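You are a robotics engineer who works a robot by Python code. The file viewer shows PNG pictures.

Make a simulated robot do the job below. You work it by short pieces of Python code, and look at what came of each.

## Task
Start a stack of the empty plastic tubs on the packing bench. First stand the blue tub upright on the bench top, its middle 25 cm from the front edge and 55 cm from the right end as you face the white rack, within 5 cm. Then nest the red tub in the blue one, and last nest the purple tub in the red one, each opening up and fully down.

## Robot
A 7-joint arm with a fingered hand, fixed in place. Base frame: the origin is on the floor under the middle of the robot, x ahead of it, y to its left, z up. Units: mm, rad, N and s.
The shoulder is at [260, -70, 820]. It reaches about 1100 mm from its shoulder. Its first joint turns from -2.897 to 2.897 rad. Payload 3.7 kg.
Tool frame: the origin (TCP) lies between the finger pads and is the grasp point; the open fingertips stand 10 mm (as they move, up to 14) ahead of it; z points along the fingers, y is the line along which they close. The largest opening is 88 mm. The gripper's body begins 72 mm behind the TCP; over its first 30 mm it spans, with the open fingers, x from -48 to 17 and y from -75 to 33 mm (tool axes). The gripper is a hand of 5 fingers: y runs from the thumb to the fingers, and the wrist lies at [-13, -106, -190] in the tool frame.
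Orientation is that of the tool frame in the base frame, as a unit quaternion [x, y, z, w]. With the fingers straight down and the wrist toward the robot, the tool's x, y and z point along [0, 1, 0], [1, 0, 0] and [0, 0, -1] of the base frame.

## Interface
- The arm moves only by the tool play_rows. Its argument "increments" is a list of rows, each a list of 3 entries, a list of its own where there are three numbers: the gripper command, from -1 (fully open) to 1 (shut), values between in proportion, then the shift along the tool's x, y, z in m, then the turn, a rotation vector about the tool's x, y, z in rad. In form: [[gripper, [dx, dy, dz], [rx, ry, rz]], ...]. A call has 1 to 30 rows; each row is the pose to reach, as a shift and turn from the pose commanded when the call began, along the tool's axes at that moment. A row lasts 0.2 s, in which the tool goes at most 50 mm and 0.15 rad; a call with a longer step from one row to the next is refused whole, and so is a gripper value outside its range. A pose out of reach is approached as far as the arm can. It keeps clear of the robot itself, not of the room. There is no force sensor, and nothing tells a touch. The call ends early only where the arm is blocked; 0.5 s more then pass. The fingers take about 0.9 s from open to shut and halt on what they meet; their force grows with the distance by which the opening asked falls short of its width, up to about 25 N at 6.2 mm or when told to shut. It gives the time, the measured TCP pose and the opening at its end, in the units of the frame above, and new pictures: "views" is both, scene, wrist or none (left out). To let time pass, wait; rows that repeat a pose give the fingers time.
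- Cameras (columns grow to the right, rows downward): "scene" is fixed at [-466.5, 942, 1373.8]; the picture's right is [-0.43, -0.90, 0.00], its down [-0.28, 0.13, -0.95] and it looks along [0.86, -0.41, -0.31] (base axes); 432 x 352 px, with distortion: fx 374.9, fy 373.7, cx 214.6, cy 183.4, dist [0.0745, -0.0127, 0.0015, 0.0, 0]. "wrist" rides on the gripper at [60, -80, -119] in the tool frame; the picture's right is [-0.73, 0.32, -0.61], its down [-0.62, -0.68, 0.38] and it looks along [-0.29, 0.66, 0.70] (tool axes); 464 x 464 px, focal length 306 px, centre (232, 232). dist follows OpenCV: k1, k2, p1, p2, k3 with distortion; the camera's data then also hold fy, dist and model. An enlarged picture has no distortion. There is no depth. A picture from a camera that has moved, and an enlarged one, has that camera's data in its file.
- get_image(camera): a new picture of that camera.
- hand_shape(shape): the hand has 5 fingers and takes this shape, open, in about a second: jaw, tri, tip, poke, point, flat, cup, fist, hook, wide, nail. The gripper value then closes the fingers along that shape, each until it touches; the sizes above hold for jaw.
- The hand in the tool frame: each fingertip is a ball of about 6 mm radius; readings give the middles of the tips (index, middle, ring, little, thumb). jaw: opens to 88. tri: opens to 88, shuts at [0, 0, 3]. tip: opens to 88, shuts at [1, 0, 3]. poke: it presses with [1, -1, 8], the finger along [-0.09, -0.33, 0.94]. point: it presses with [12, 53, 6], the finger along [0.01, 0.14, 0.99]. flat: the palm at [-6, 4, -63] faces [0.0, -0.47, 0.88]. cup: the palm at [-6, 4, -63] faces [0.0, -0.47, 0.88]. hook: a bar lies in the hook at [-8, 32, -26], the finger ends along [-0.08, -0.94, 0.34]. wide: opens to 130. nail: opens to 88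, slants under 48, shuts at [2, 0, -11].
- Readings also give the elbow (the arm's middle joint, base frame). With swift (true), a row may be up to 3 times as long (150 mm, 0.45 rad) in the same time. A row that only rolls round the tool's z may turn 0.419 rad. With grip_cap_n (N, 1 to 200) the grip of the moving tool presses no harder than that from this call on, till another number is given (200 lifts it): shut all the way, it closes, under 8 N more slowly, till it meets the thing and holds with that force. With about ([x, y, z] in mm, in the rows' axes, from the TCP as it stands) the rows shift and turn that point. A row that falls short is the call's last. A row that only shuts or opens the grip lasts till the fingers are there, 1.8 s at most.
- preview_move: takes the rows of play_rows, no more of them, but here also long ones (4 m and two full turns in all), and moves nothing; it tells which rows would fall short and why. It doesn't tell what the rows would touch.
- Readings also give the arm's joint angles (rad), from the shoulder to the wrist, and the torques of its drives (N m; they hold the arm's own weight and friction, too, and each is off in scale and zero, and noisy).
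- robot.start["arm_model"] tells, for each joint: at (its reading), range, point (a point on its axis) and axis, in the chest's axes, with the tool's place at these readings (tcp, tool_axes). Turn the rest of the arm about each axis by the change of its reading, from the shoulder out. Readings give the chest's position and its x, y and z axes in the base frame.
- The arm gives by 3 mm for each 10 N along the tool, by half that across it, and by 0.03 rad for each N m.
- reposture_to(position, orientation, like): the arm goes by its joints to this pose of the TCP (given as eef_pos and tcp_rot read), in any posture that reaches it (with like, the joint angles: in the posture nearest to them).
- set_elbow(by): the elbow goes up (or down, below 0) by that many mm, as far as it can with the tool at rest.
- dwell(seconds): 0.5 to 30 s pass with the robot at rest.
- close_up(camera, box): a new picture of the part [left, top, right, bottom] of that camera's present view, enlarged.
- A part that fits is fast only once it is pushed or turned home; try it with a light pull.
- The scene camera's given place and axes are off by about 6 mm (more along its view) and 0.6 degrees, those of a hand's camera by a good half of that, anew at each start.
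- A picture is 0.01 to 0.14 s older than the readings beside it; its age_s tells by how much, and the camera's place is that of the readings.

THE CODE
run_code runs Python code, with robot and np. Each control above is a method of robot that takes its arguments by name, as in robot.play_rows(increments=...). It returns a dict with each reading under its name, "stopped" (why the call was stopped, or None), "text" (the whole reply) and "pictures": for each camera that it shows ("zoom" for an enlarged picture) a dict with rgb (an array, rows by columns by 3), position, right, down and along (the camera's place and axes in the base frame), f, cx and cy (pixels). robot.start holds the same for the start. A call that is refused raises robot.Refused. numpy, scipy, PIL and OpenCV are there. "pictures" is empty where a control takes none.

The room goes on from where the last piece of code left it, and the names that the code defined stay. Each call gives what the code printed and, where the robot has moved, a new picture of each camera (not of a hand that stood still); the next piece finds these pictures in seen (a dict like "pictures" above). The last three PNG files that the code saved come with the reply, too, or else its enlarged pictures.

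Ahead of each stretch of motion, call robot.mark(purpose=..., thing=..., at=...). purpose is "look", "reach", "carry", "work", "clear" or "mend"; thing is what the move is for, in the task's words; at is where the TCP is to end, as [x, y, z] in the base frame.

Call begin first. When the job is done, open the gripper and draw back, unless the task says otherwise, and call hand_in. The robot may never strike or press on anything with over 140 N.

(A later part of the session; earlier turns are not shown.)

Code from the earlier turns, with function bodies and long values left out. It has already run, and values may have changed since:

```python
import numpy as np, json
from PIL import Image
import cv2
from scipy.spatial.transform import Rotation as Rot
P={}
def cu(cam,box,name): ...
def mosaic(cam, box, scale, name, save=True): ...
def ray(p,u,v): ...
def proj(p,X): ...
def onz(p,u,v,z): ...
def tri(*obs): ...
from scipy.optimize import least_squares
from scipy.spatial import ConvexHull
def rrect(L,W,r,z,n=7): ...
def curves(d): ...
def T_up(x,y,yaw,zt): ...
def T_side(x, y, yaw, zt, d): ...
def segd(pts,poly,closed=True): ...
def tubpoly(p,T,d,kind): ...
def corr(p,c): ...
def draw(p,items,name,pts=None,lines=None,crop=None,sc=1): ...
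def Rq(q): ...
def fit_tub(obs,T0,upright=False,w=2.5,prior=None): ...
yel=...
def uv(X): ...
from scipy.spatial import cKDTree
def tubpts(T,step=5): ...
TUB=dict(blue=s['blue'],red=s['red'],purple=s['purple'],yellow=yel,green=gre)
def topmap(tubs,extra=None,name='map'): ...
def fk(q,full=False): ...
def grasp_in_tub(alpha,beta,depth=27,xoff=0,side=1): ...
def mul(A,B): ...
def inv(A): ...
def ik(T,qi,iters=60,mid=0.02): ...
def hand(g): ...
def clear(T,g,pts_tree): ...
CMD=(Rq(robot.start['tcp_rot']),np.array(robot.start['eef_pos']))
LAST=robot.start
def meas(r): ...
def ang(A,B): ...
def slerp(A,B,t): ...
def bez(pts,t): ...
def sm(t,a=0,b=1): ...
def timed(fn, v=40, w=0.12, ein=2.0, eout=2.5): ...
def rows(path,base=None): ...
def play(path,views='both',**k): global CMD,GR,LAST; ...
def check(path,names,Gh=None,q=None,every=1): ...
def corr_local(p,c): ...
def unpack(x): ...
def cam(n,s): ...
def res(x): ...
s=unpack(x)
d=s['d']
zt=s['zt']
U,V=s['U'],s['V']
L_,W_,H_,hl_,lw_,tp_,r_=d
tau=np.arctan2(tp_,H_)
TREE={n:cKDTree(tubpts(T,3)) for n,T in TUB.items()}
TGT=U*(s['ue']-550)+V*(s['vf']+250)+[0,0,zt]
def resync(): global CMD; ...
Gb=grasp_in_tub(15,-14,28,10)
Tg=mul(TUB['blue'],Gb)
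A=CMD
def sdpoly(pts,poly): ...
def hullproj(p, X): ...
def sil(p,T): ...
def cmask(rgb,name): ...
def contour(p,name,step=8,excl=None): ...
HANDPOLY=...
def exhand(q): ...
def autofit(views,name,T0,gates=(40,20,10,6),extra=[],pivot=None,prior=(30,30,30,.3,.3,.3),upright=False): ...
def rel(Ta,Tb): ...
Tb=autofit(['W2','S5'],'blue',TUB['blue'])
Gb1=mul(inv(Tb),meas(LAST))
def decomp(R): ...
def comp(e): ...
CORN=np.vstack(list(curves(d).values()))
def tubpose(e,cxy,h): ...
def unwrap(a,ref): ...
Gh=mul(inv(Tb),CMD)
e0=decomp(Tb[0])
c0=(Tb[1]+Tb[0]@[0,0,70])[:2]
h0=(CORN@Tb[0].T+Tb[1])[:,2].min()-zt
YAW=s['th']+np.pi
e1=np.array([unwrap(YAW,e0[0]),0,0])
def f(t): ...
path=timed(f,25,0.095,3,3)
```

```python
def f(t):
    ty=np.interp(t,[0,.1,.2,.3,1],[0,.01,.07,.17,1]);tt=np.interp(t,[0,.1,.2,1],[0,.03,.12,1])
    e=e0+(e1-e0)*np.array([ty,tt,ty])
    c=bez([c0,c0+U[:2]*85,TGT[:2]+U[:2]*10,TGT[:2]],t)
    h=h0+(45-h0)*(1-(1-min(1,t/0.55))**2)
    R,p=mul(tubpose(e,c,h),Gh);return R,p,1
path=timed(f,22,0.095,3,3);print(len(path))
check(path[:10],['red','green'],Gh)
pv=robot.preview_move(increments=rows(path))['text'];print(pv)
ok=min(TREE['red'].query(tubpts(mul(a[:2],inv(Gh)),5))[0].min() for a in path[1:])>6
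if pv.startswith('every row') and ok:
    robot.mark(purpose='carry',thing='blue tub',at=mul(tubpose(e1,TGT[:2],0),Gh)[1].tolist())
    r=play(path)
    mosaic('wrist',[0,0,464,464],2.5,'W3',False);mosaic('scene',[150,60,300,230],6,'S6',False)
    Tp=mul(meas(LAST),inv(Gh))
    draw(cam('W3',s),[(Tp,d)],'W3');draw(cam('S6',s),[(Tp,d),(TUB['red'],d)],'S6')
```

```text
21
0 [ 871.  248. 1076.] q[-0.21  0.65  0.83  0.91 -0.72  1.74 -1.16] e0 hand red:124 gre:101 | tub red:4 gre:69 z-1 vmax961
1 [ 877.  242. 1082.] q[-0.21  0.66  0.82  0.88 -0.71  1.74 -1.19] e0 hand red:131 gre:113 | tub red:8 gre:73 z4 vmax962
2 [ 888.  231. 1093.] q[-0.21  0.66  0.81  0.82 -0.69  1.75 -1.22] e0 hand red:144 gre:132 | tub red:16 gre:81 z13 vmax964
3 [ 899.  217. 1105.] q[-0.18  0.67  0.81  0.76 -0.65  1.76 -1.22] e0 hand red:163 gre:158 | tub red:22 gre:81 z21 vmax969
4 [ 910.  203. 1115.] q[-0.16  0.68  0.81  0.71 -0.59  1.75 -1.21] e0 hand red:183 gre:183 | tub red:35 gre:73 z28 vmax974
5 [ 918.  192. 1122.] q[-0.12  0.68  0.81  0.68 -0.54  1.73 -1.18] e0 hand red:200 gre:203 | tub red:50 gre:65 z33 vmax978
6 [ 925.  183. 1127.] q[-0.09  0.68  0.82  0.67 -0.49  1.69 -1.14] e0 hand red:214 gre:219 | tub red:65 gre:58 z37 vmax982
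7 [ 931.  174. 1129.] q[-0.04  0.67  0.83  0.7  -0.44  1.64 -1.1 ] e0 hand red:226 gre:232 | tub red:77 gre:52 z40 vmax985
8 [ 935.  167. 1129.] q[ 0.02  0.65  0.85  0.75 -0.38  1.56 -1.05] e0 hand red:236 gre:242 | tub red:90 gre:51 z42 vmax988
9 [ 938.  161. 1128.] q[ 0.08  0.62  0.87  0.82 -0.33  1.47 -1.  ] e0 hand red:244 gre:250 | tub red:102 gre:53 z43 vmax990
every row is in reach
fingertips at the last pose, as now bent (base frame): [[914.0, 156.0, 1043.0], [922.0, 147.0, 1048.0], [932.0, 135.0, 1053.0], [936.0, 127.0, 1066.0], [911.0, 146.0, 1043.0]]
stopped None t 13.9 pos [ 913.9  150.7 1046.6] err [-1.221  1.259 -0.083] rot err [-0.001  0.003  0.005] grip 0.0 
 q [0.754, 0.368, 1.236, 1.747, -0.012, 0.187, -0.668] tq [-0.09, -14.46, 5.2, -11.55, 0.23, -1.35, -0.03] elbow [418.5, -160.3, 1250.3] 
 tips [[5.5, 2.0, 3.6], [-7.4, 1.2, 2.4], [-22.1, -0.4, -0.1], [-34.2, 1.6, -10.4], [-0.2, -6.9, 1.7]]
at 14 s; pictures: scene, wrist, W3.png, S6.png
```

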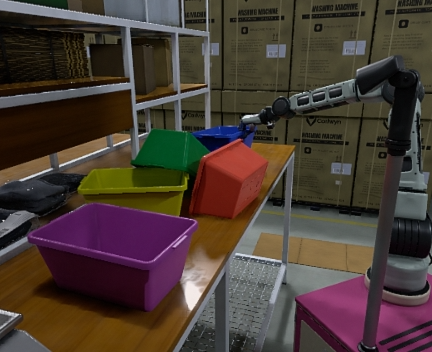

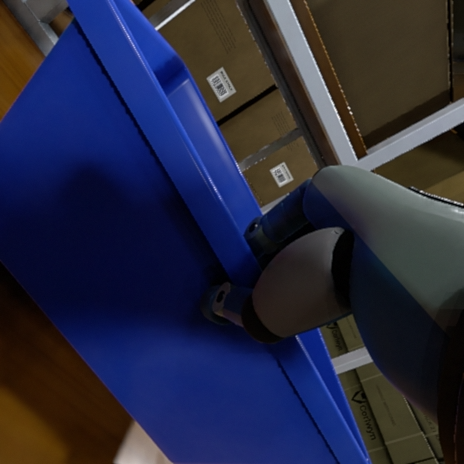

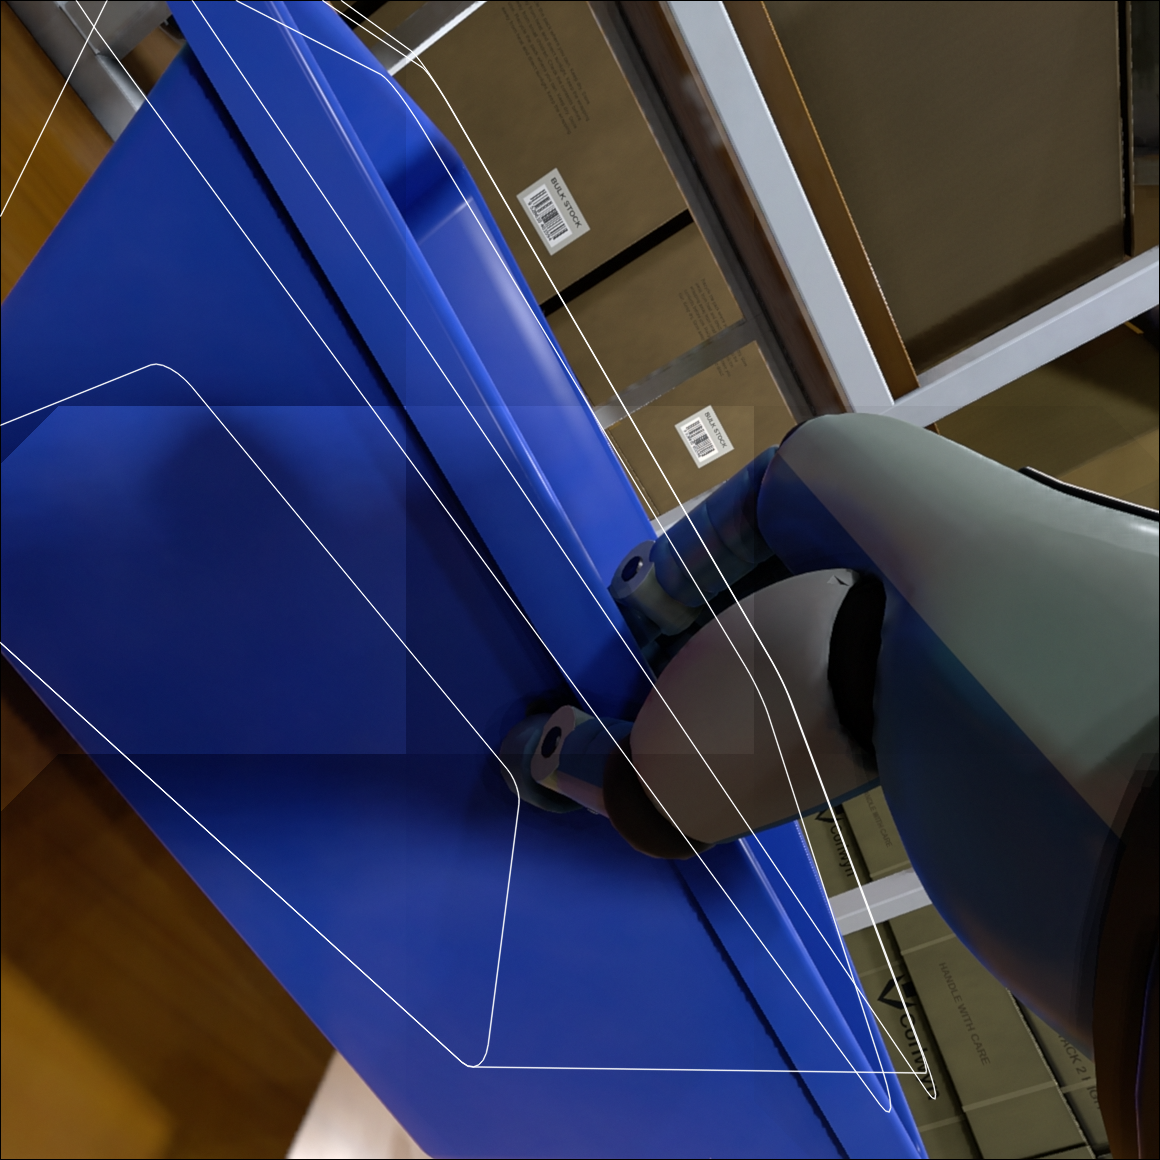

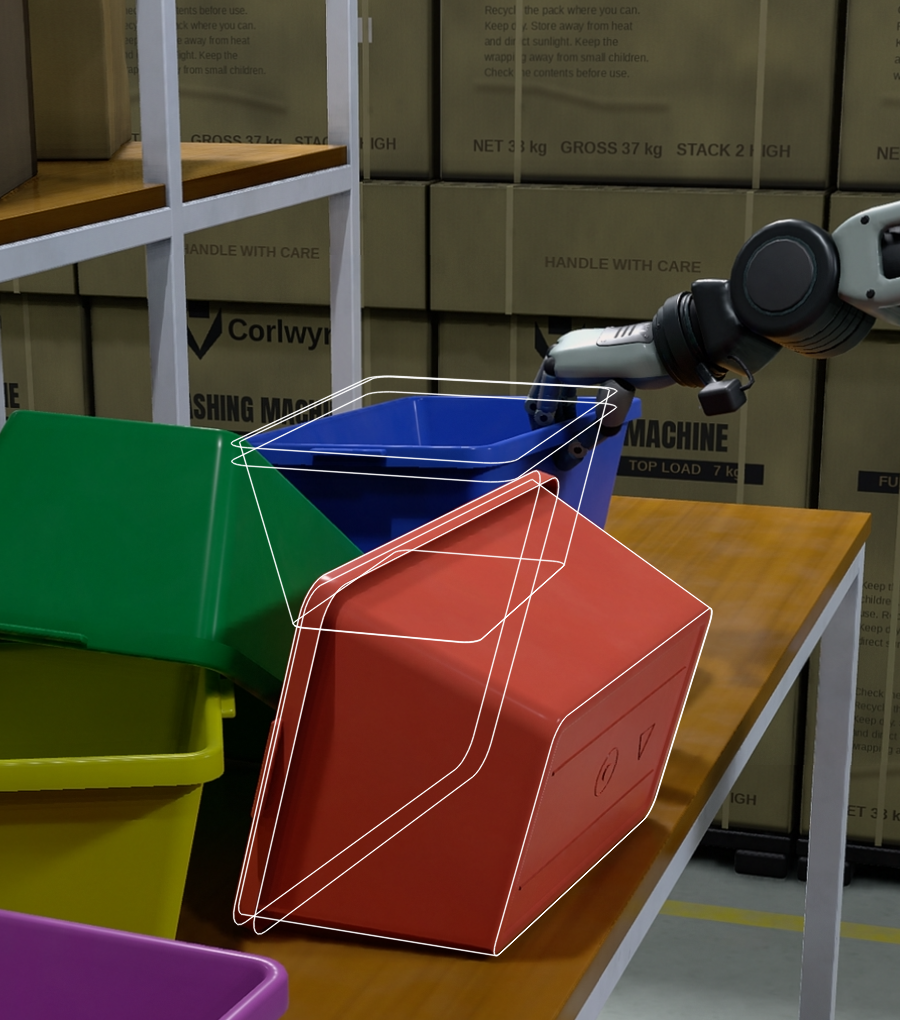

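```python
Tb2=autofit(['W3','S6'],'blue',Tp,gates=(130,80,40,20,10,6),pivot=CMD[1],prior=(10,10,10,.3,.3,.3));print(rel(Tp,Tb2),'zmin',tubpts(Tb2)[:,2].min()-zt,np.degrees(decomp(Tb2[0])))
G2=mul(inv(Tb2),meas(LAST));print(G2[1])
def ab(G):
    w=np.array([0,-np.sin(tau),-np.cos(tau)]);n=np.array([0,np.cos(tau),-np.sin(tau)])*1.0
    R0=grasp_in_tub(0,0)[0];return 'beta,alpha,gamma',np.degrees(Rot.from_matrix(R0.T@G[0]).as_euler('YXZ'))
print(ab(G2),ab(Gb1),ab(Gb))
```

```text
points [199, 49] median px 0.5807316009091603
('shift', array([  1.976, -12.465,  -7.703]), 'turn in tub axes deg', array([ 3.68, -2.89, -6.72])) zmin 25.82219905728482 [128.271   3.779  -2.94 ]
[  9.035  88.18  114.853]
('beta,alpha,gamma', array([-14.209, -20.24 ,  -8.396])) ('beta,alpha,gamma', array([-14.346, -14.883,  -2.199])) ('beta,alpha,gamma', array([-14., -15.,   0.]))
at 14 s; pictures: fW3.png, fS6.png
```

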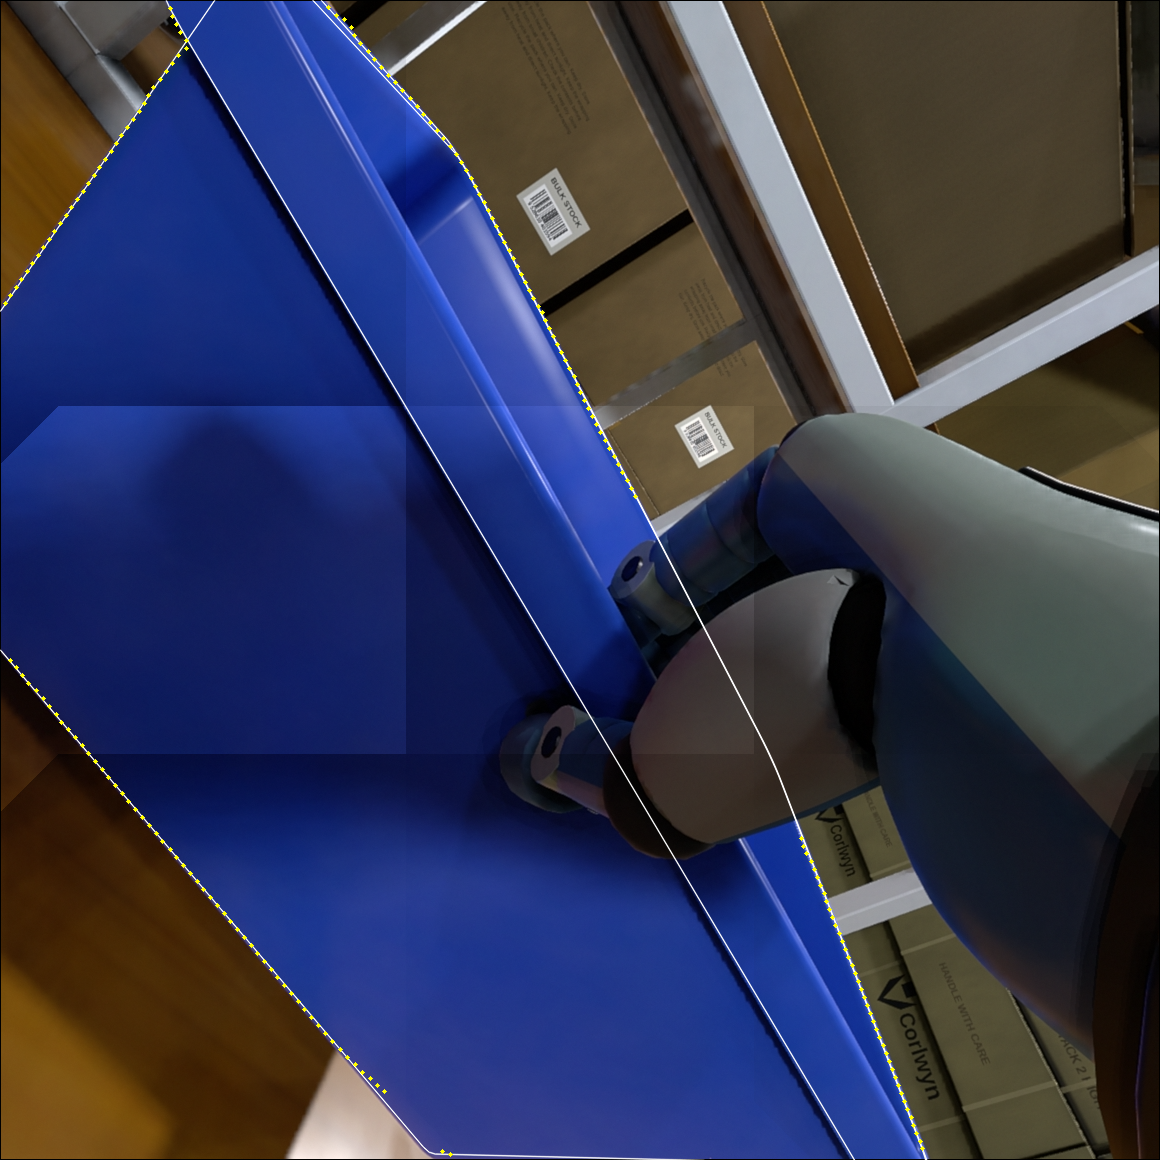

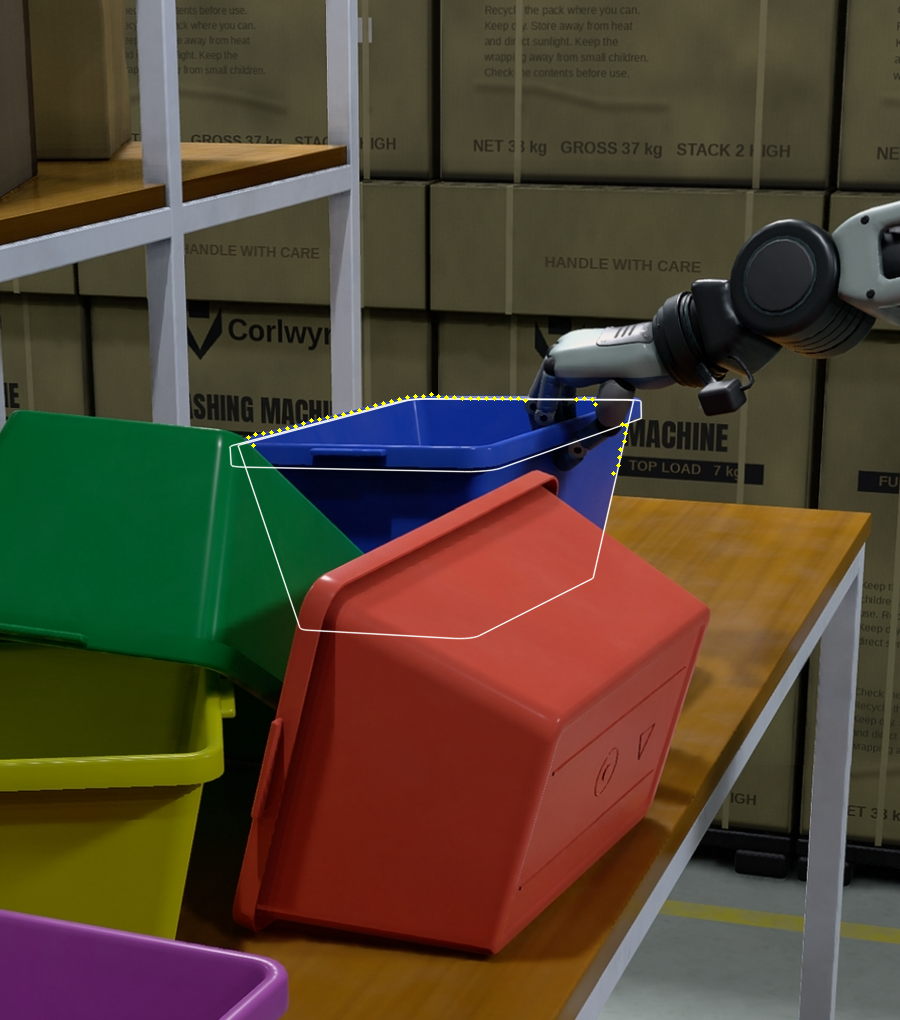

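```python
resync()
Gh=mul(inv(Tb2),CMD);e0=decomp(Tb2[0]);c0=(Tb2[1]+Tb2[0]@[0,0,70])[:2];h0=(CORN@Tb2[0].T+Tb2[1])[:,2].min()-zt
e1=np.array([unwrap(YAW,e0[0]),0,0])
def f(t):
    k=min(1,t/0.75);k=1-(1-k)**2
    R,p=mul(tubpose(e0+(e1-e0)*k,c0+(TGT[:2]-c0)*k,h0+(-1-h0)*t),Gh);return R,p,1
path=timed(f,9,0.05,1.5,3);print(len(path))
check(path,['red','green'],Gh)
robot.mark(purpose='carry',thing='blue tub',at=path[-1][1].tolist())
r=play(path)
mosaic('wrist',[0,0,464,464],2.5,'W4',False);mosaic('scene',[150,60,300,230],6,'S7',False)
Tb3=autofit(['W4','S7'],'blue',mul(meas(LAST),inv(Gh)),pivot=CMD[1]);print('zmin',tubpts(Tb3)[:,2].min()-zt,np.degrees(decomp(Tb3[0])),Tb3[1]-TGT)
```

```text
8
0 [ 914.  151. 1044.] q[ 0.76  0.38  1.25  1.76 -0.02  0.17 -0.69] e0 hand red:148 gre:229 | tub red:116 gre:104 z25 vmax956
1 [ 914.  152. 1037.] q[ 0.79  0.42  1.29  1.77 -0.03  0.15 -0.72] e0 hand red:150 gre:227 | tub red:111 gre:99 z22 vmax953
2 [ 915.  152. 1029.] q[ 0.8   0.46  1.32  1.79 -0.05  0.12 -0.76] e0 hand red:152 gre:224 | tub red:107 gre:94 z18 vmax950
3 [ 915.  153. 1022.] q[ 0.81  0.49  1.34  1.81 -0.07  0.1  -0.79] e0 hand red:155 gre:222 | tub red:104 gre:91 z14 vmax947
4 [ 915.  153. 1014.] q[ 0.82  0.52  1.36  1.82 -0.09  0.08 -0.81] e0 hand red:158 gre:220 | tub red:101 gre:88 z9 vmax945
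5 [ 915.  153. 1007.] q[ 0.81  0.53  1.36  1.83 -0.09  0.07 -0.81] e0 hand red:159 gre:219 | tub red:100 gre:88 z3 vmax945
6 [ 915.  153. 1003.] q[ 0.81  0.53  1.35  1.84 -0.09  0.06 -0.81] e0 hand red:158 gre:218 | tub red:100 gre:88 z-1 vmax945
7 [ 915.  153. 1002.] q[ 0.81  0.53  1.35  1.84 -0.09  0.06 -0.82] e0 hand red:158 gre:218 | tub red:99 gre:88 z-2 vmax945
stopped None t 15.8 pos [ 917.1  154.6 1001.2] err [ 1.83   1.337 -0.952] rot err [-0.004  0.    -0.001] grip 0.0 
 q [0.808, 0.534, 1.353, 1.831, -0.103, 0.059, -0.81] tq [-0.3, -16.59, 7.4, -10.11, 0.15, -1.4, -0.08] elbow [460.6, -218.5, 1215.6] 
 tips [[5.5, 2.0, 3.6], [-7.4, 1.2, 2.4], [-23.1, 0.1, -0.3], [-34.3, 2.2, -11.4], [-0.2, -6.9, 1.7]]
points [228, 34] median px 0.6107444068422706
zmin -2.5208436852254863 [135.726  -0.111   0.411] [ 0.851  1.448 -1.532]
at 16 s; pictures: scene, wrist, fW4.png, fS7.png
```

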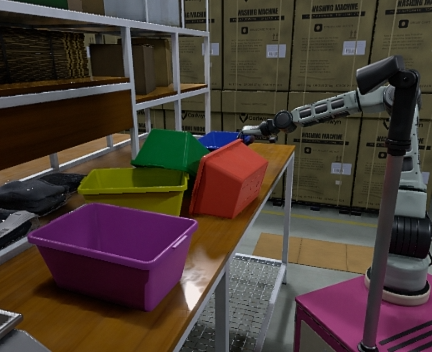

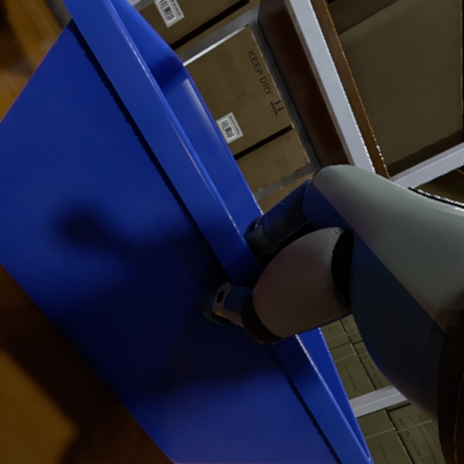

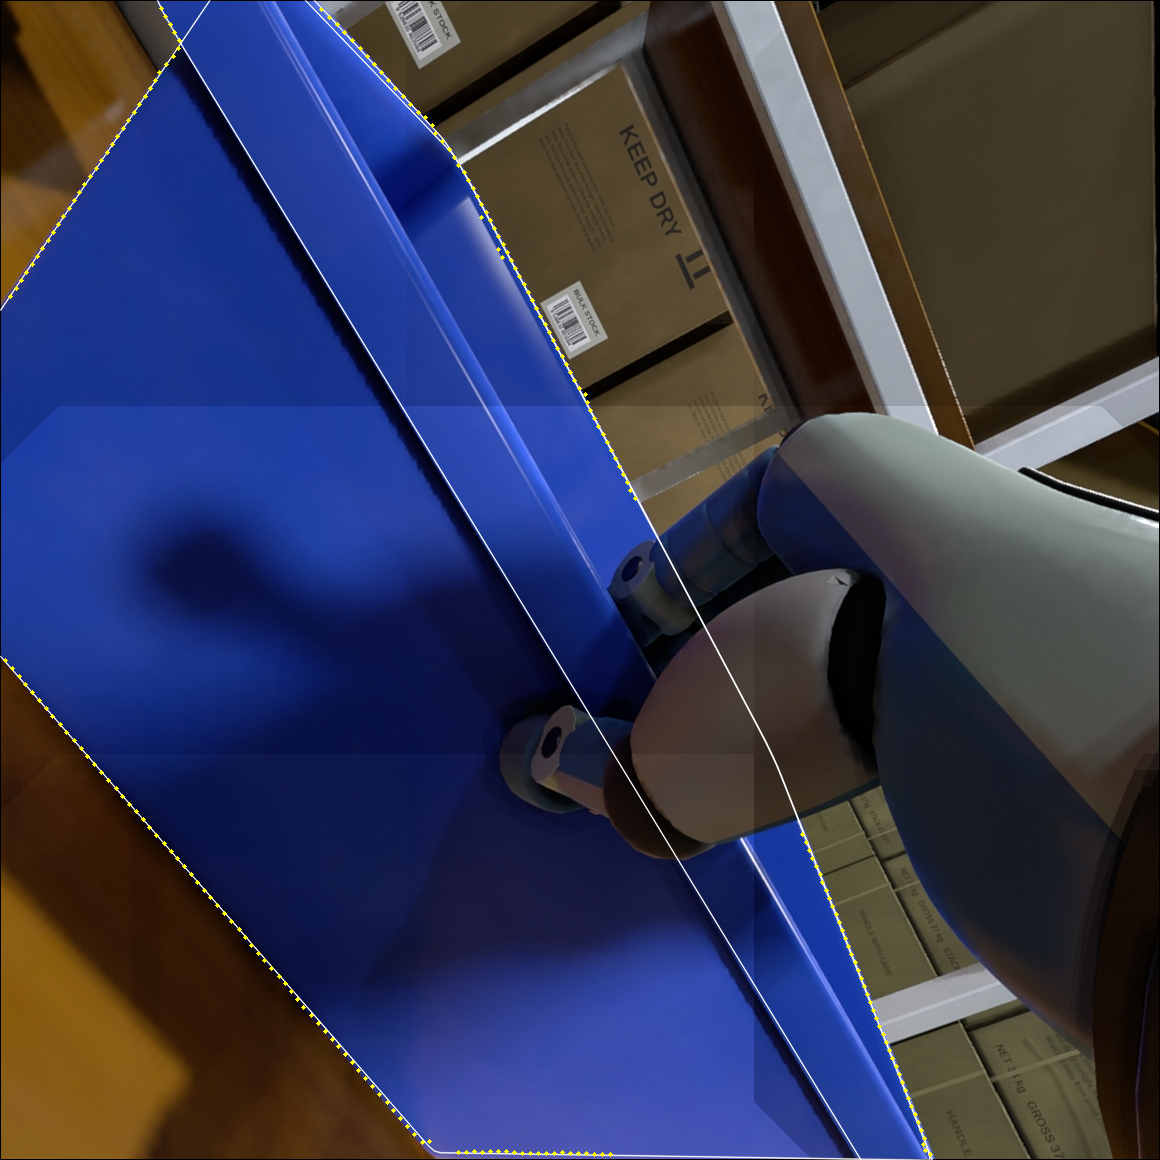

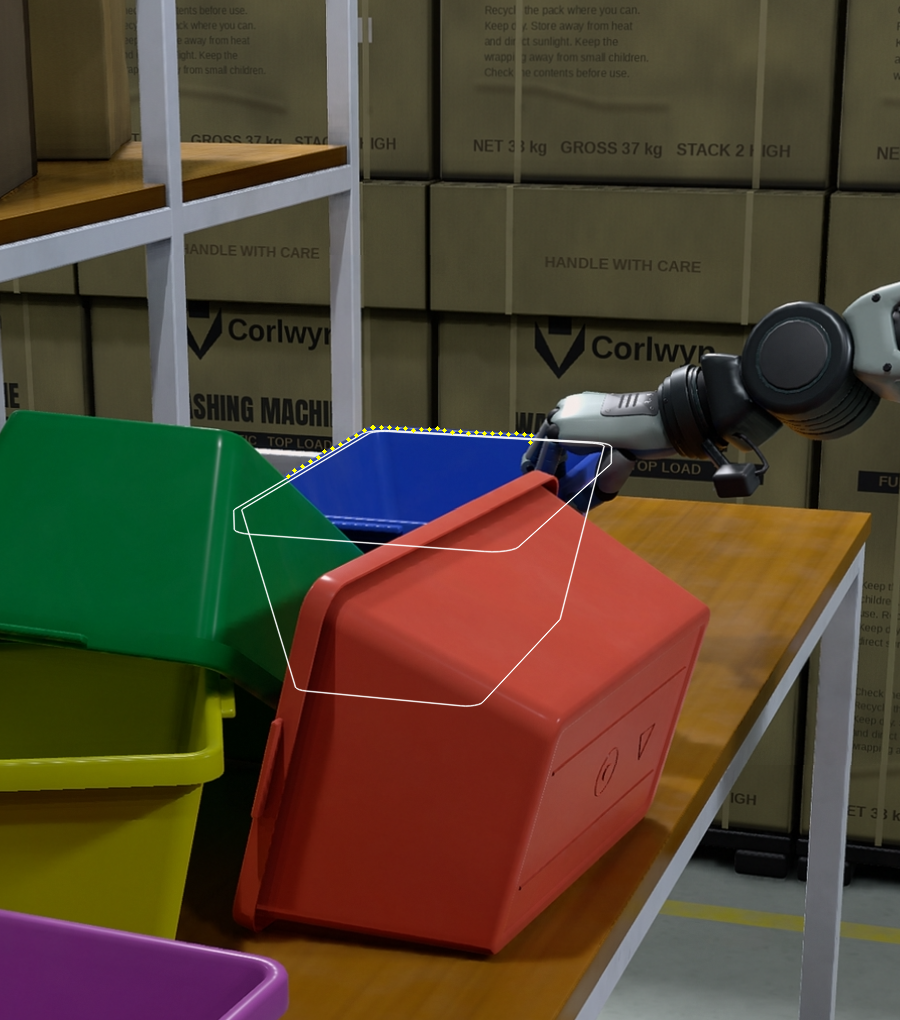

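```python
TUB['blue']=T_up(Tb3[1][0],Tb3[1][1],decomp(Tb3[0])[0],zt);TREE['blue']=cKDTree(tubpts(TUB['blue'],3))
def grasp2(al,be,ga,depth,xoff,side=1):
    R,p=grasp_in_tub(al,be,depth,xoff,side);return R@Rot.from_euler('z',np.radians(ga)).as_matrix(),p
hr=TUB['red'][0][:,2].copy();hr[2]=0;hr/=np.linalg.norm(hr);UP=np.array([0,0,1.])
for xo in(10,0,-10):
  for be in(-14,-8):
    T=mul(TUB['red'],grasp2(19,be,-3,28,xo))
    print(xo,be,[(clear((T[0],T[1]+hr*a+UP*b),-.3,TREE['green'])[0],clear((T[0],T[1]+hr*a+UP*b),-.3,TREE['red'])[0]) for a,b in[(0,0),(15,12),(25,30),(28,50),(28,80)]])
Gr=grasp2(19,-12,-3,28,4);Tg=mul(TUB['red'],Gr);Tpre=(Tg[0],Tg[1]+hr*29+UP*45)
resync();A=CMD
upw=TUB['blue'][0]@np.array([0,np.sin(tau),np.cos(tau)])
rel_=[(A[0],A[1],0.55),(A[0],A[1]+upw*2,0.0)]
A1=A[1]+upw*2
f=lambda t:(slerp(A[0],Tpre[0],sm(t,0.08,1)*0.6+0.4*np.clip((t-.08)/.92,0,1)),bez([A1,A1+upw*150,[800,200,1260],Tpre[1]+UP*110-hr*10,Tpre[1]],t),0.0-0.3*sm(t,0,.15))
path=rel_+timed(f,lambda t:25+17*sm(t,0,.15)-14*sm(t,.8,1),0.125,2,2.5);print(len(path))
check(path,['blue','red','green'])
print(robot.preview_move(increments=rows(path+[(Tg[0],Tg[1],0)]))['text'])
```

```text
10 -14 [(np.float64(25.6), np.float64(13.9)), (np.float64(14.0), np.float64(18.9)), (np.float64(11.5), np.float64(16.6)), (np.float64(20.7), np.float64(21.2)), (np.float64(38.2), np.float64(39.3))]
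10 -8 [(np.float64(26.9), np.float64(14.8)), (np.float64(14.0), np.float64(19.2)), (np.float64(14.0), np.float64(17.3)), (np.float64(22.8), np.float64(22.2)), (np.float64(39.9), np.float64(40.2))]
0 -14 [(np.float64(28.0), np.float64(13.9)), (np.float64(16.1), np.float64(18.9)), (np.float64(15.9), np.float64(16.7)), (np.float64(25.0), np.float64(21.3)), (np.float64(42.7), np.float64(39.4))]
0 -8 [(np.float64(28.8), np.float64(14.8)), (np.float64(16.8), np.float64(19.2)), (np.float64(18.1), np.float64(17.3)), (np.float64(26.8), np.float64(22.2)), (np.float64(44.1), np.float64(40.2))]
-10 -14 [(np.float64(30.3), np.float64(14.0)), (np.float64(18.7), np.float64(18.9)), (np.float64(20.0), np.float64(16.7)), (np.float64(29.3), np.float64(21.3)), (np.float64(47.1), np.float64(39.4))]
-10 -8 [(np.float64(30.7), np.float64(14.8)), (np.float64(20.1), np.float64(19.3)), (np.float64(22.4), np.float64(17.3)), (np.float64(31.0), np.float64(22.2)), (np.float64(48.4), np.float64(40.2))]
19
0 [ 917.  155. 1001.] q[ 0.8   0.54  1.34  1.83 -0.1   0.05 -0.81] e0 hand blu:4 red:158 gre:217
1 [ 917.  154. 1003.] q[ 0.81  0.53  1.35  1.83 -0.1   0.06 -0.81] e0 hand blu:14 red:158 gre:217
2 [ 916.  154. 1009.] q[ 0.81  0.53  1.36  1.83 -0.1   0.07 -0.81] e0 hand blu:12 red:159 gre:218
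3 [ 913.  152. 1028.] q[ 0.84  0.51  1.39  1.81 -0.09  0.11 -0.8 ] e0 hand blu:8 red:159 gre:221
4 [ 905.  151. 1058.] q[ 0.88  0.47  1.43  1.77 -0.07  0.18 -0.78] e0 hand blu:23 red:160 gre:223
5 [ 890.  156. 1095.] q[ 0.89  0.39  1.44  1.7  -0.03  0.31 -0.74] e0 hand blu:58 red:161 gre:221
6 [ 870.  167. 1128.] q[ 0.87  0.3   1.4   1.61 -0.01  0.48 -0.68] e0 hand blu:93 red:167 gre:216
7 [ 845.  183. 1156.] q[ 0.77  0.23  1.32  1.52 -0.03  0.67 -0.58] e0 hand blu:125 red:176 gre:209
8 [ 818.  204. 1178.] q[ 0.61  0.2   1.22  1.41 -0.12  0.86 -0.45] e0 hand blu:146 red:162 gre:199
9 [ 789.  228. 1193.] q[ 0.43  0.22  1.15  1.31 -0.23  1.06 -0.31] e0 hand blu:158 red:146 gre:189
10 [ 761.  253. 1202.] q[ 0.25  0.26  1.1   1.21 -0.34  1.26 -0.19] e0 hand blu:169 red:128 gre:176
11 [ 732.  280. 1207.] q[ 0.07  0.32  1.07  1.11 -0.43  1.45 -0.08] e0 hand blu:181 red:115 gre:159
12 [ 702.  307. 1206.] q[-0.1   0.38  1.03  1.01 -0.49  1.62  0.01] e0 hand blu:192 red:106 gre:138
13 [ 674.  336. 1200.] q[-0.26  0.44  0.99  0.93 -0.53  1.78  0.09] e0 hand blu:206 red:94 gre:113
14 [ 647.  364. 1187.] q[-0.39  0.5   0.94  0.87 -0.53  1.9   0.17] e0 hand blu:221 red:76 gre:87
15 [ 625.  388. 1165.] q[-0.48  0.55  0.91  0.84 -0.51  1.97  0.24] e0 hand blu:230 red:53 gre:61
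16 [ 614.  403. 1140.] q[-0.52  0.57  0.88  0.87 -0.48  1.99  0.28] e0 hand blu:231 red:31 gre:37
17 [ 612.  407. 1124.] q[-0.52  0.58  0.86  0.9  -0.45  1.97  0.29] e0 hand blu:228 red:22 gre:24
18 [ 612.  407. 1118.] q[-0.53  0.58  0.84  0.91 -0.43  1.96  0.29] e0 hand blu:226 red:21 gre:20
every row is in reach
fingertips at the last pose, as now bent (base frame): [[584.0, 390.0, 1069.0], [593.0, 382.0, 1071.0], [606.0, 373.0, 1074.0], [620.0, 374.0, 1081.0], [584.0, 384.0, 1077.0]]
at 16 s; pictures: scene, wrist
```

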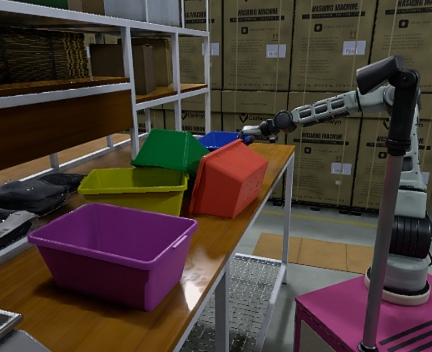

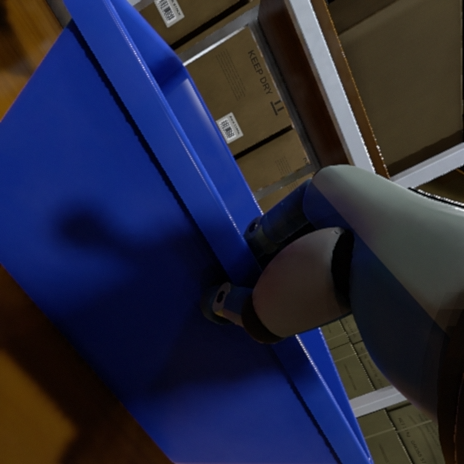

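```python
Gr=grasp2(19,-11,-3,28,4);Tg=mul(TUB['red'],Gr);Tpre=(Tg[0],Tg[1]+hr*26+UP*43)
out=TUB['blue'][0][:,1]
A1=A[1]+upw*55+out*4
p1=[(A[0],A[1],0.55),(A[0],A[1]+out*1,0.1),(A[0],A[1]+upw*5+out*3,-0.3),(A[0],A[1]+upw*20+out*4,-0.3),(A[0],A[1]+upw*40+out*4,-0.3),(A[0],A1,-0.3)]
f=lambda t:(slerp(A[0],Tpre[0],sm(t)*0.4+0.6*t),bez([A1,A1+upw*90,[790,210,1250],Tpre[1]+UP*90-hr*15,Tpre[1]],t),-0.3)
p2=timed(f,lambda t:42-14*sm(t,.8,1),0.125,1.5,2.5)
check(p1+p2,['blue','red','green'])
pv=robot.preview_move(increments=rows(p1+p2))['text'];print(pv)
if pv.startswith('every row'):
    robot.mark(purpose='clear',thing='blue tub',at=A1.tolist());play(p1,views='none')
    robot.mark(purpose='reach',thing='red tub',at=Tg[1].tolist());play(p2)
    mosaic('wrist',[0,0,464,464],2.5,'W5',False);mosaic('scene',[150,60,300,230],6,'S8',False)
    draw(cam('W5',s),[(TUB['red'],d)],'W5');draw(cam('S8',s),[(TUB['red'],d),(TUB['blue'],d)],'S8')
```

```text
0 [ 917.  155. 1001.] q[ 0.8   0.54  1.34  1.83 -0.1   0.05 -0.81] e0 hand blu:4 red:158 gre:217
1 [ 916.  154. 1001.] q[ 0.81  0.54  1.35  1.84 -0.1   0.05 -0.81] e0 hand blu:12 red:158 gre:217
2 [ 914.  152. 1006.] q[ 0.82  0.53  1.36  1.84 -0.1   0.06 -0.81] e0 hand blu:16 red:160 gre:218
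3 [ 912.  149. 1021.] q[ 0.85  0.52  1.39  1.82 -0.09  0.09 -0.81] e0 hand blu:17 red:161 gre:221
4 [ 909.  146. 1040.] q[ 0.88  0.5   1.42  1.8  -0.09  0.13 -0.8 ] e0 hand blu:19 red:164 gre:225
5 [ 907.  144. 1055.] q[ 0.9   0.49  1.45  1.78 -0.08  0.16 -0.8 ] e0 hand blu:25 red:167 gre:229
6 [ 905.  143. 1068.] q[ 0.9   0.46  1.44  1.74 -0.06  0.23 -0.78] e0 hand blu:35 red:169 gre:231
7 [ 892.  147. 1101.] q[ 0.87  0.37  1.4   1.65 -0.04  0.4  -0.72] e0 hand blu:68 red:173 gre:230
8 [ 870.  160. 1132.] q[ 0.79  0.29  1.32  1.55 -0.04  0.6  -0.64] e0 hand blu:101 red:178 gre:222
9 [ 845.  178. 1156.] q[ 0.67  0.24  1.23  1.46 -0.09  0.78 -0.53] e0 hand blu:125 red:183 gre:210
10 [ 817.  200. 1173.] q[ 0.52  0.23  1.15  1.37 -0.17  0.96 -0.4 ] e0 hand blu:139 red:161 gre:197
11 [ 788.  224. 1185.] q[ 0.37  0.24  1.11  1.29 -0.26  1.13 -0.28] e0 hand blu:148 red:139 gre:184
12 [ 759.  250. 1193.] q[ 0.22  0.27  1.08  1.21 -0.35  1.3  -0.18] e0 hand blu:158 red:119 gre:169
13 [ 730.  276. 1196.] q[ 0.07  0.31  1.05  1.13 -0.41  1.46 -0.08] e0 hand blu:169 red:104 gre:152
14 [ 701.  303. 1195.] q[-0.08  0.36  1.02  1.06 -0.46  1.6   0.01] e0 hand blu:181 red:94 gre:132
15 [ 673.  330. 1189.] q[-0.21  0.41  0.99  1.   -0.49  1.72  0.1 ] e0 hand blu:196 red:83 gre:110
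16 [ 647.  357. 1178.] q[-0.33  0.46  0.96  0.95 -0.5   1.83  0.17] e0 hand blu:213 red:68 gre:86
17 [ 624.  382. 1160.] q[-0.43  0.51  0.92  0.92 -0.49  1.91  0.25] e0 hand blu:225 red:47 gre:64
18 [ 611.  399. 1137.] q[-0.49  0.55  0.89  0.92 -0.46  1.95  0.3 ] e0 hand blu:229 red:26 gre:40
19 [ 610.  404. 1121.] q[-0.5   0.57  0.87  0.93 -0.43  1.95  0.31] e0 hand blu:227 red:19 gre:26
20 [ 610.  405. 1116.] q[-0.51  0.57  0.85  0.94 -0.42  1.95  0.31] e0 hand blu:225 red:18 gre:22
every row is in reach
fingertips at the last pose, as now bent (base frame): [[605.0, 406.0, 1112.0], [613.0, 398.0, 1114.0], [626.0, 389.0, 1117.0], [641.0, 389.0, 1124.0], [604.0, 400.0, 1120.0]]
stopped None t 18.2 pos [ 905.9  141.8 1057.6] err [-1.13  -2.472  2.397] rot err [-0.002  0.002 -0.002] grip 57.1 
 q [0.904, 0.494, 1.456, 1.77, -0.084, 0.176, -0.791] tq [-0.13, -13.94, 6.53, -9.22, 0.15, -0.89, -0.04] elbow [433.0, -220.9, 1230.4] 
 tips [[4.5, 34.5, 3.6], [-9.0, 33.8, 3.9], [-23.3, 34.9, 0.5], [-36.0, 36.0, -9.7], [0.1, -36.1, 2.7]]
stopped None t 22.3 pos [ 609.4  404.1 1115.8] err [-0.538 -1.043 -0.293] rot err [ 0.003 -0.006 -0.001] grip 57.4 
 q [-0.466, 0.593, 0.965, 0.939, -0.485, 1.969, 0.351] tq [0.18, -24.04, 4.73, -7.78, 0.15, 0.08, -0.06] elbow [496.3, 89.5, 1195.5] 
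 tips [[4.5, 34.5, 3.6], [-9.0, 33.8, 3.9], [-23.3, 34.9, 0.5], [-36.0, 36.0, -9.7], [0.1, -36.1, 2.7]]
at 22 s; pictures: scene, wrist, W5.png, S8.png
```

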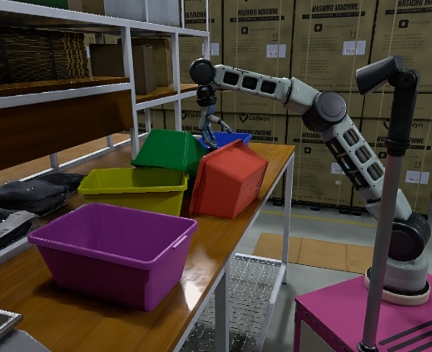

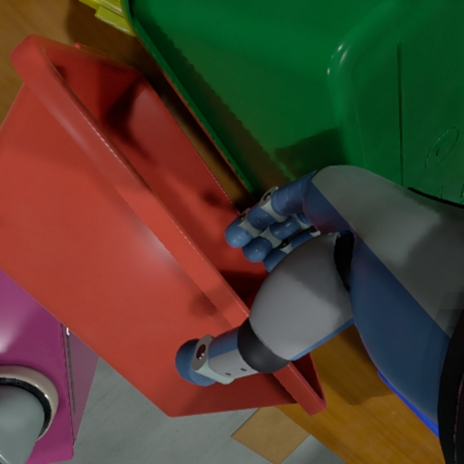

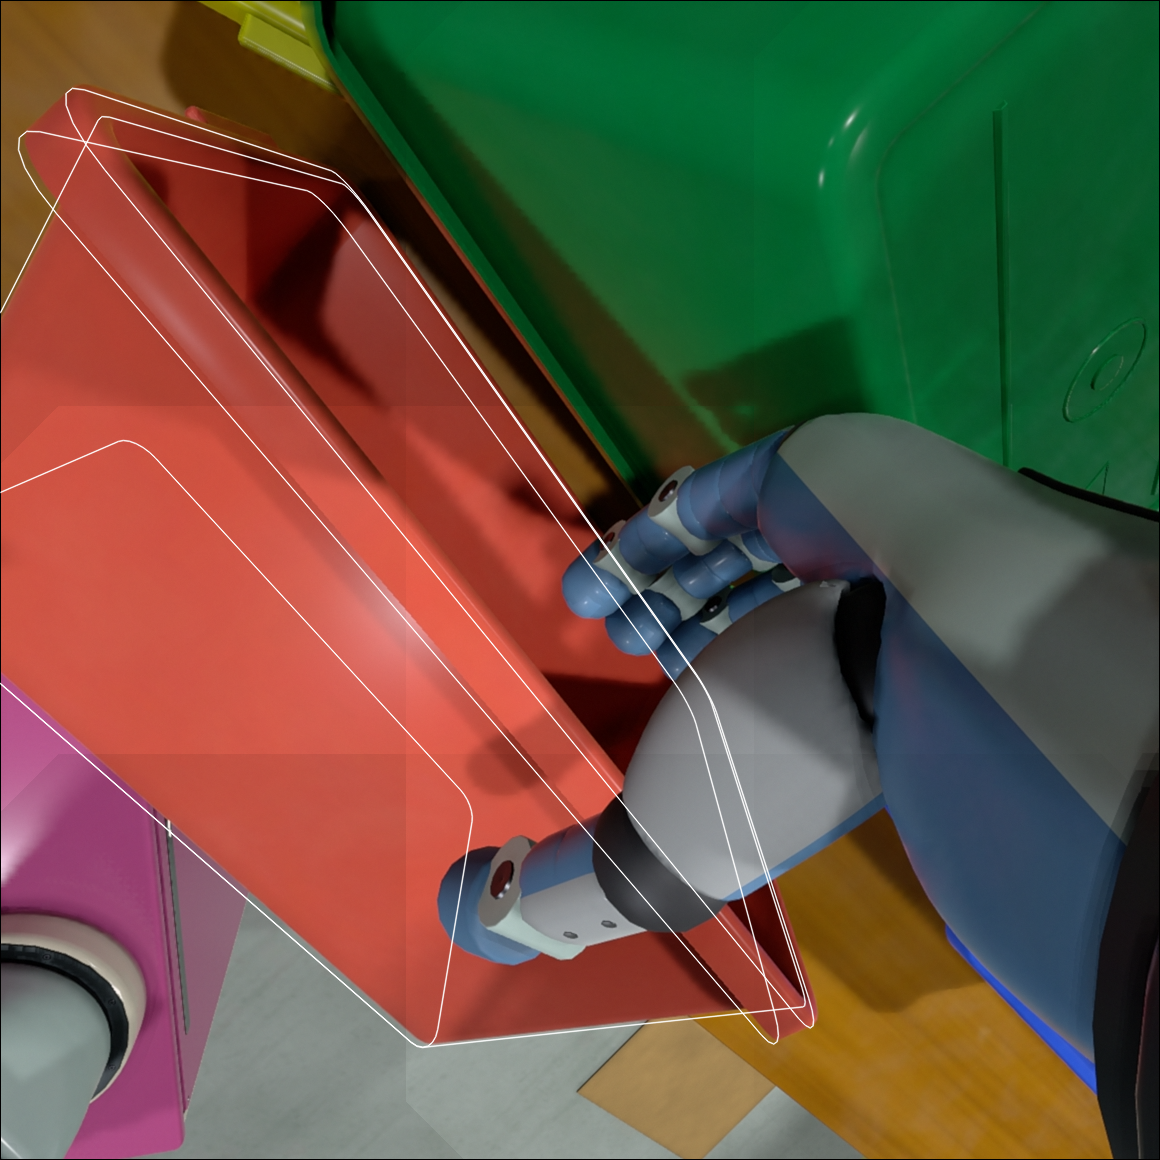

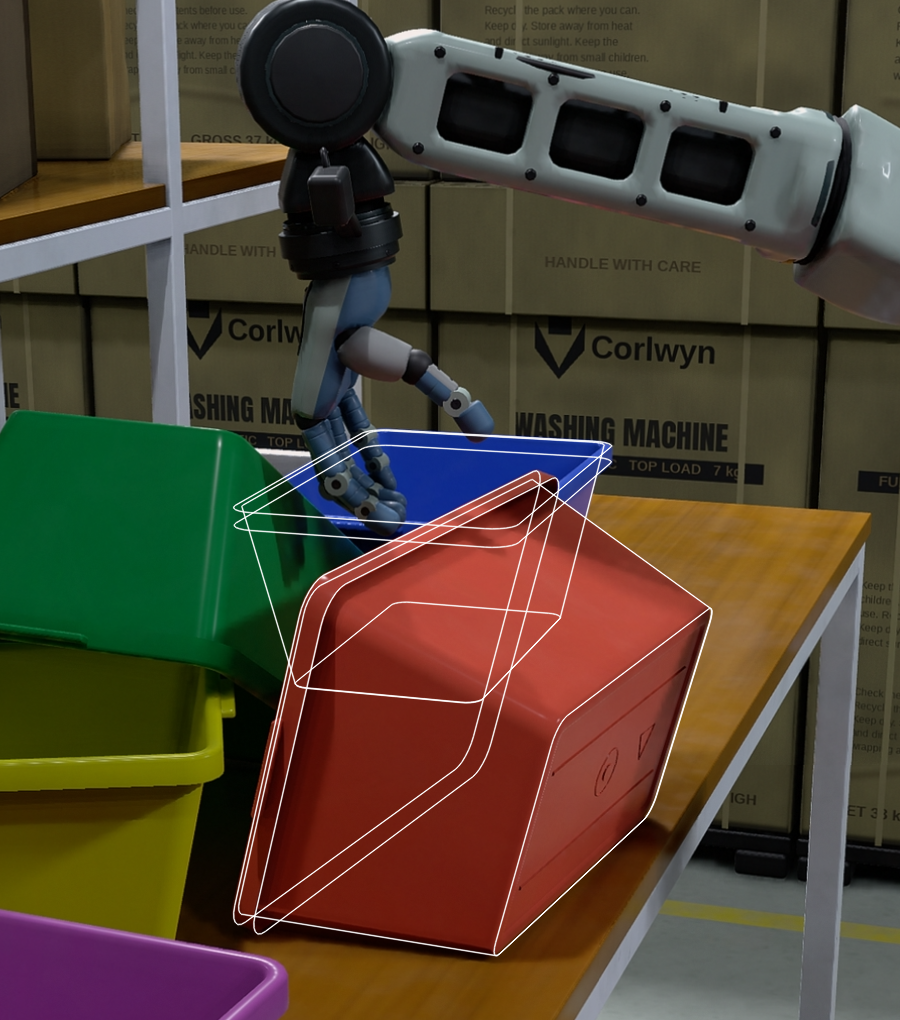

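```python
Tr=autofit(['W5','S8'],'red',TUB['red'],gates=(15,8,6));print(rel(TUB['red'],Tr))
TUB['red']=Tr;TREE['red']=cKDTree(tubpts(Tr,3))
resync();A=CMD
Tg=mul(Tr,Gr)
f=lambda t:(slerp(A[0],Tg[0],t),bez([A[1],Tg[1]+hr*19+UP*13,Tg[1]],t),-0.3+0.55*sm(t,.3,1))
path=timed(f,17,0.1);path+=[(Tg[0],Tg[1],0.65),(Tg[0],Tg[1],1),(Tg[0],Tg[1],1)]
check(path,['red','green'])
robot.mark(purpose='reach',thing='red tub',at=Tg[1].tolist())
r=play(path)
mosaic('wrist',[0,0,464,464],2.5,'W6',False);mosaic('scene',[150,60,300,230],6,'S9',False)
Tr1=autofit(['W6','S9'],'red',Tr);print(rel(Tr,Tr1));Gr1=mul(inv(Tr1),meas(LAST));print(Gr1[1],ab(Gr1))
```

```text
points [199, 174] median px 0.8377846792864413
('shift', array([ 1.592,  1.015, -0.618]), 'turn in tub axes deg', array([-0.053,  0.062,  0.188]))
0 [ 609.  404. 1112.] q[-0.47  0.59  0.94  0.96 -0.47  1.95  0.34] e0 hand red:14 gre:21
1 [ 607.  402. 1103.] q[-0.45  0.57  0.93  1.   -0.45  1.91  0.34] e0 hand red:13 gre:17
2 [ 603.  399. 1090.] q[-0.43  0.55  0.92  1.07 -0.42  1.87  0.34] e0 hand red:14 gre:15
3 [ 598.  395. 1080.] q[-0.41  0.52  0.91  1.13 -0.4   1.82  0.34] e0 hand red:11 gre:19
4 [ 593.  391. 1074.] q[-0.4   0.51  0.9   1.17 -0.38  1.8   0.34] e0 hand red:9 gre:24
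5 [ 591.  390. 1073.] q[-0.4   0.5   0.89  1.18 -0.37  1.79  0.34] e0 hand red:9 gre:26
6 [ 591.  390. 1073.] q[-0.41  0.49  0.88  1.18 -0.36  1.78  0.33] e0 hand red:4 gre:26
7 [ 591.  390. 1073.] q[-0.41  0.49  0.87  1.18 -0.36  1.78  0.33] e0 hand red:-1 gre:26
8 [ 591.  390. 1073.] q[-0.42  0.49  0.86  1.18 -0.35  1.78  0.33] e0 hand red:-1 gre:26
stopped None t 25.9 pos [ 589.6  388.4 1072.6] err [-1.494 -1.522  0.097] rot err [ 0.003  0.004 -0.007] grip 0.2 
 q [-0.36, 0.522, 0.986, 1.18, -0.408, 1.805, 0.375] tq [0.23, -21.86, 5.13, -8.58, 0.09, -0.08, -0.03] elbow [485.7, 50.0, 1211.6] 
 tips [[5.4, 5.1, 2.6], [-10.2, 3.4, 2.6], [-24.2, 2.7, 1.5], [-36.0, 5.4, -9.5], [0.2, -4.0, 2.4]]
points [256, 113] median px 0.7718348068943707
('shift', array([-0.349,  1.061,  0.422]), 'turn in tub axes deg', array([-0.671, -4.433, -1.264]))
[  4.188  91.012 109.041] ('beta,alpha,gamma', array([-14.17 , -18.587,  -5.754]))
at 26 s; pictures: scene, wrist, fS8.png, fW6.png, fS9.png
```

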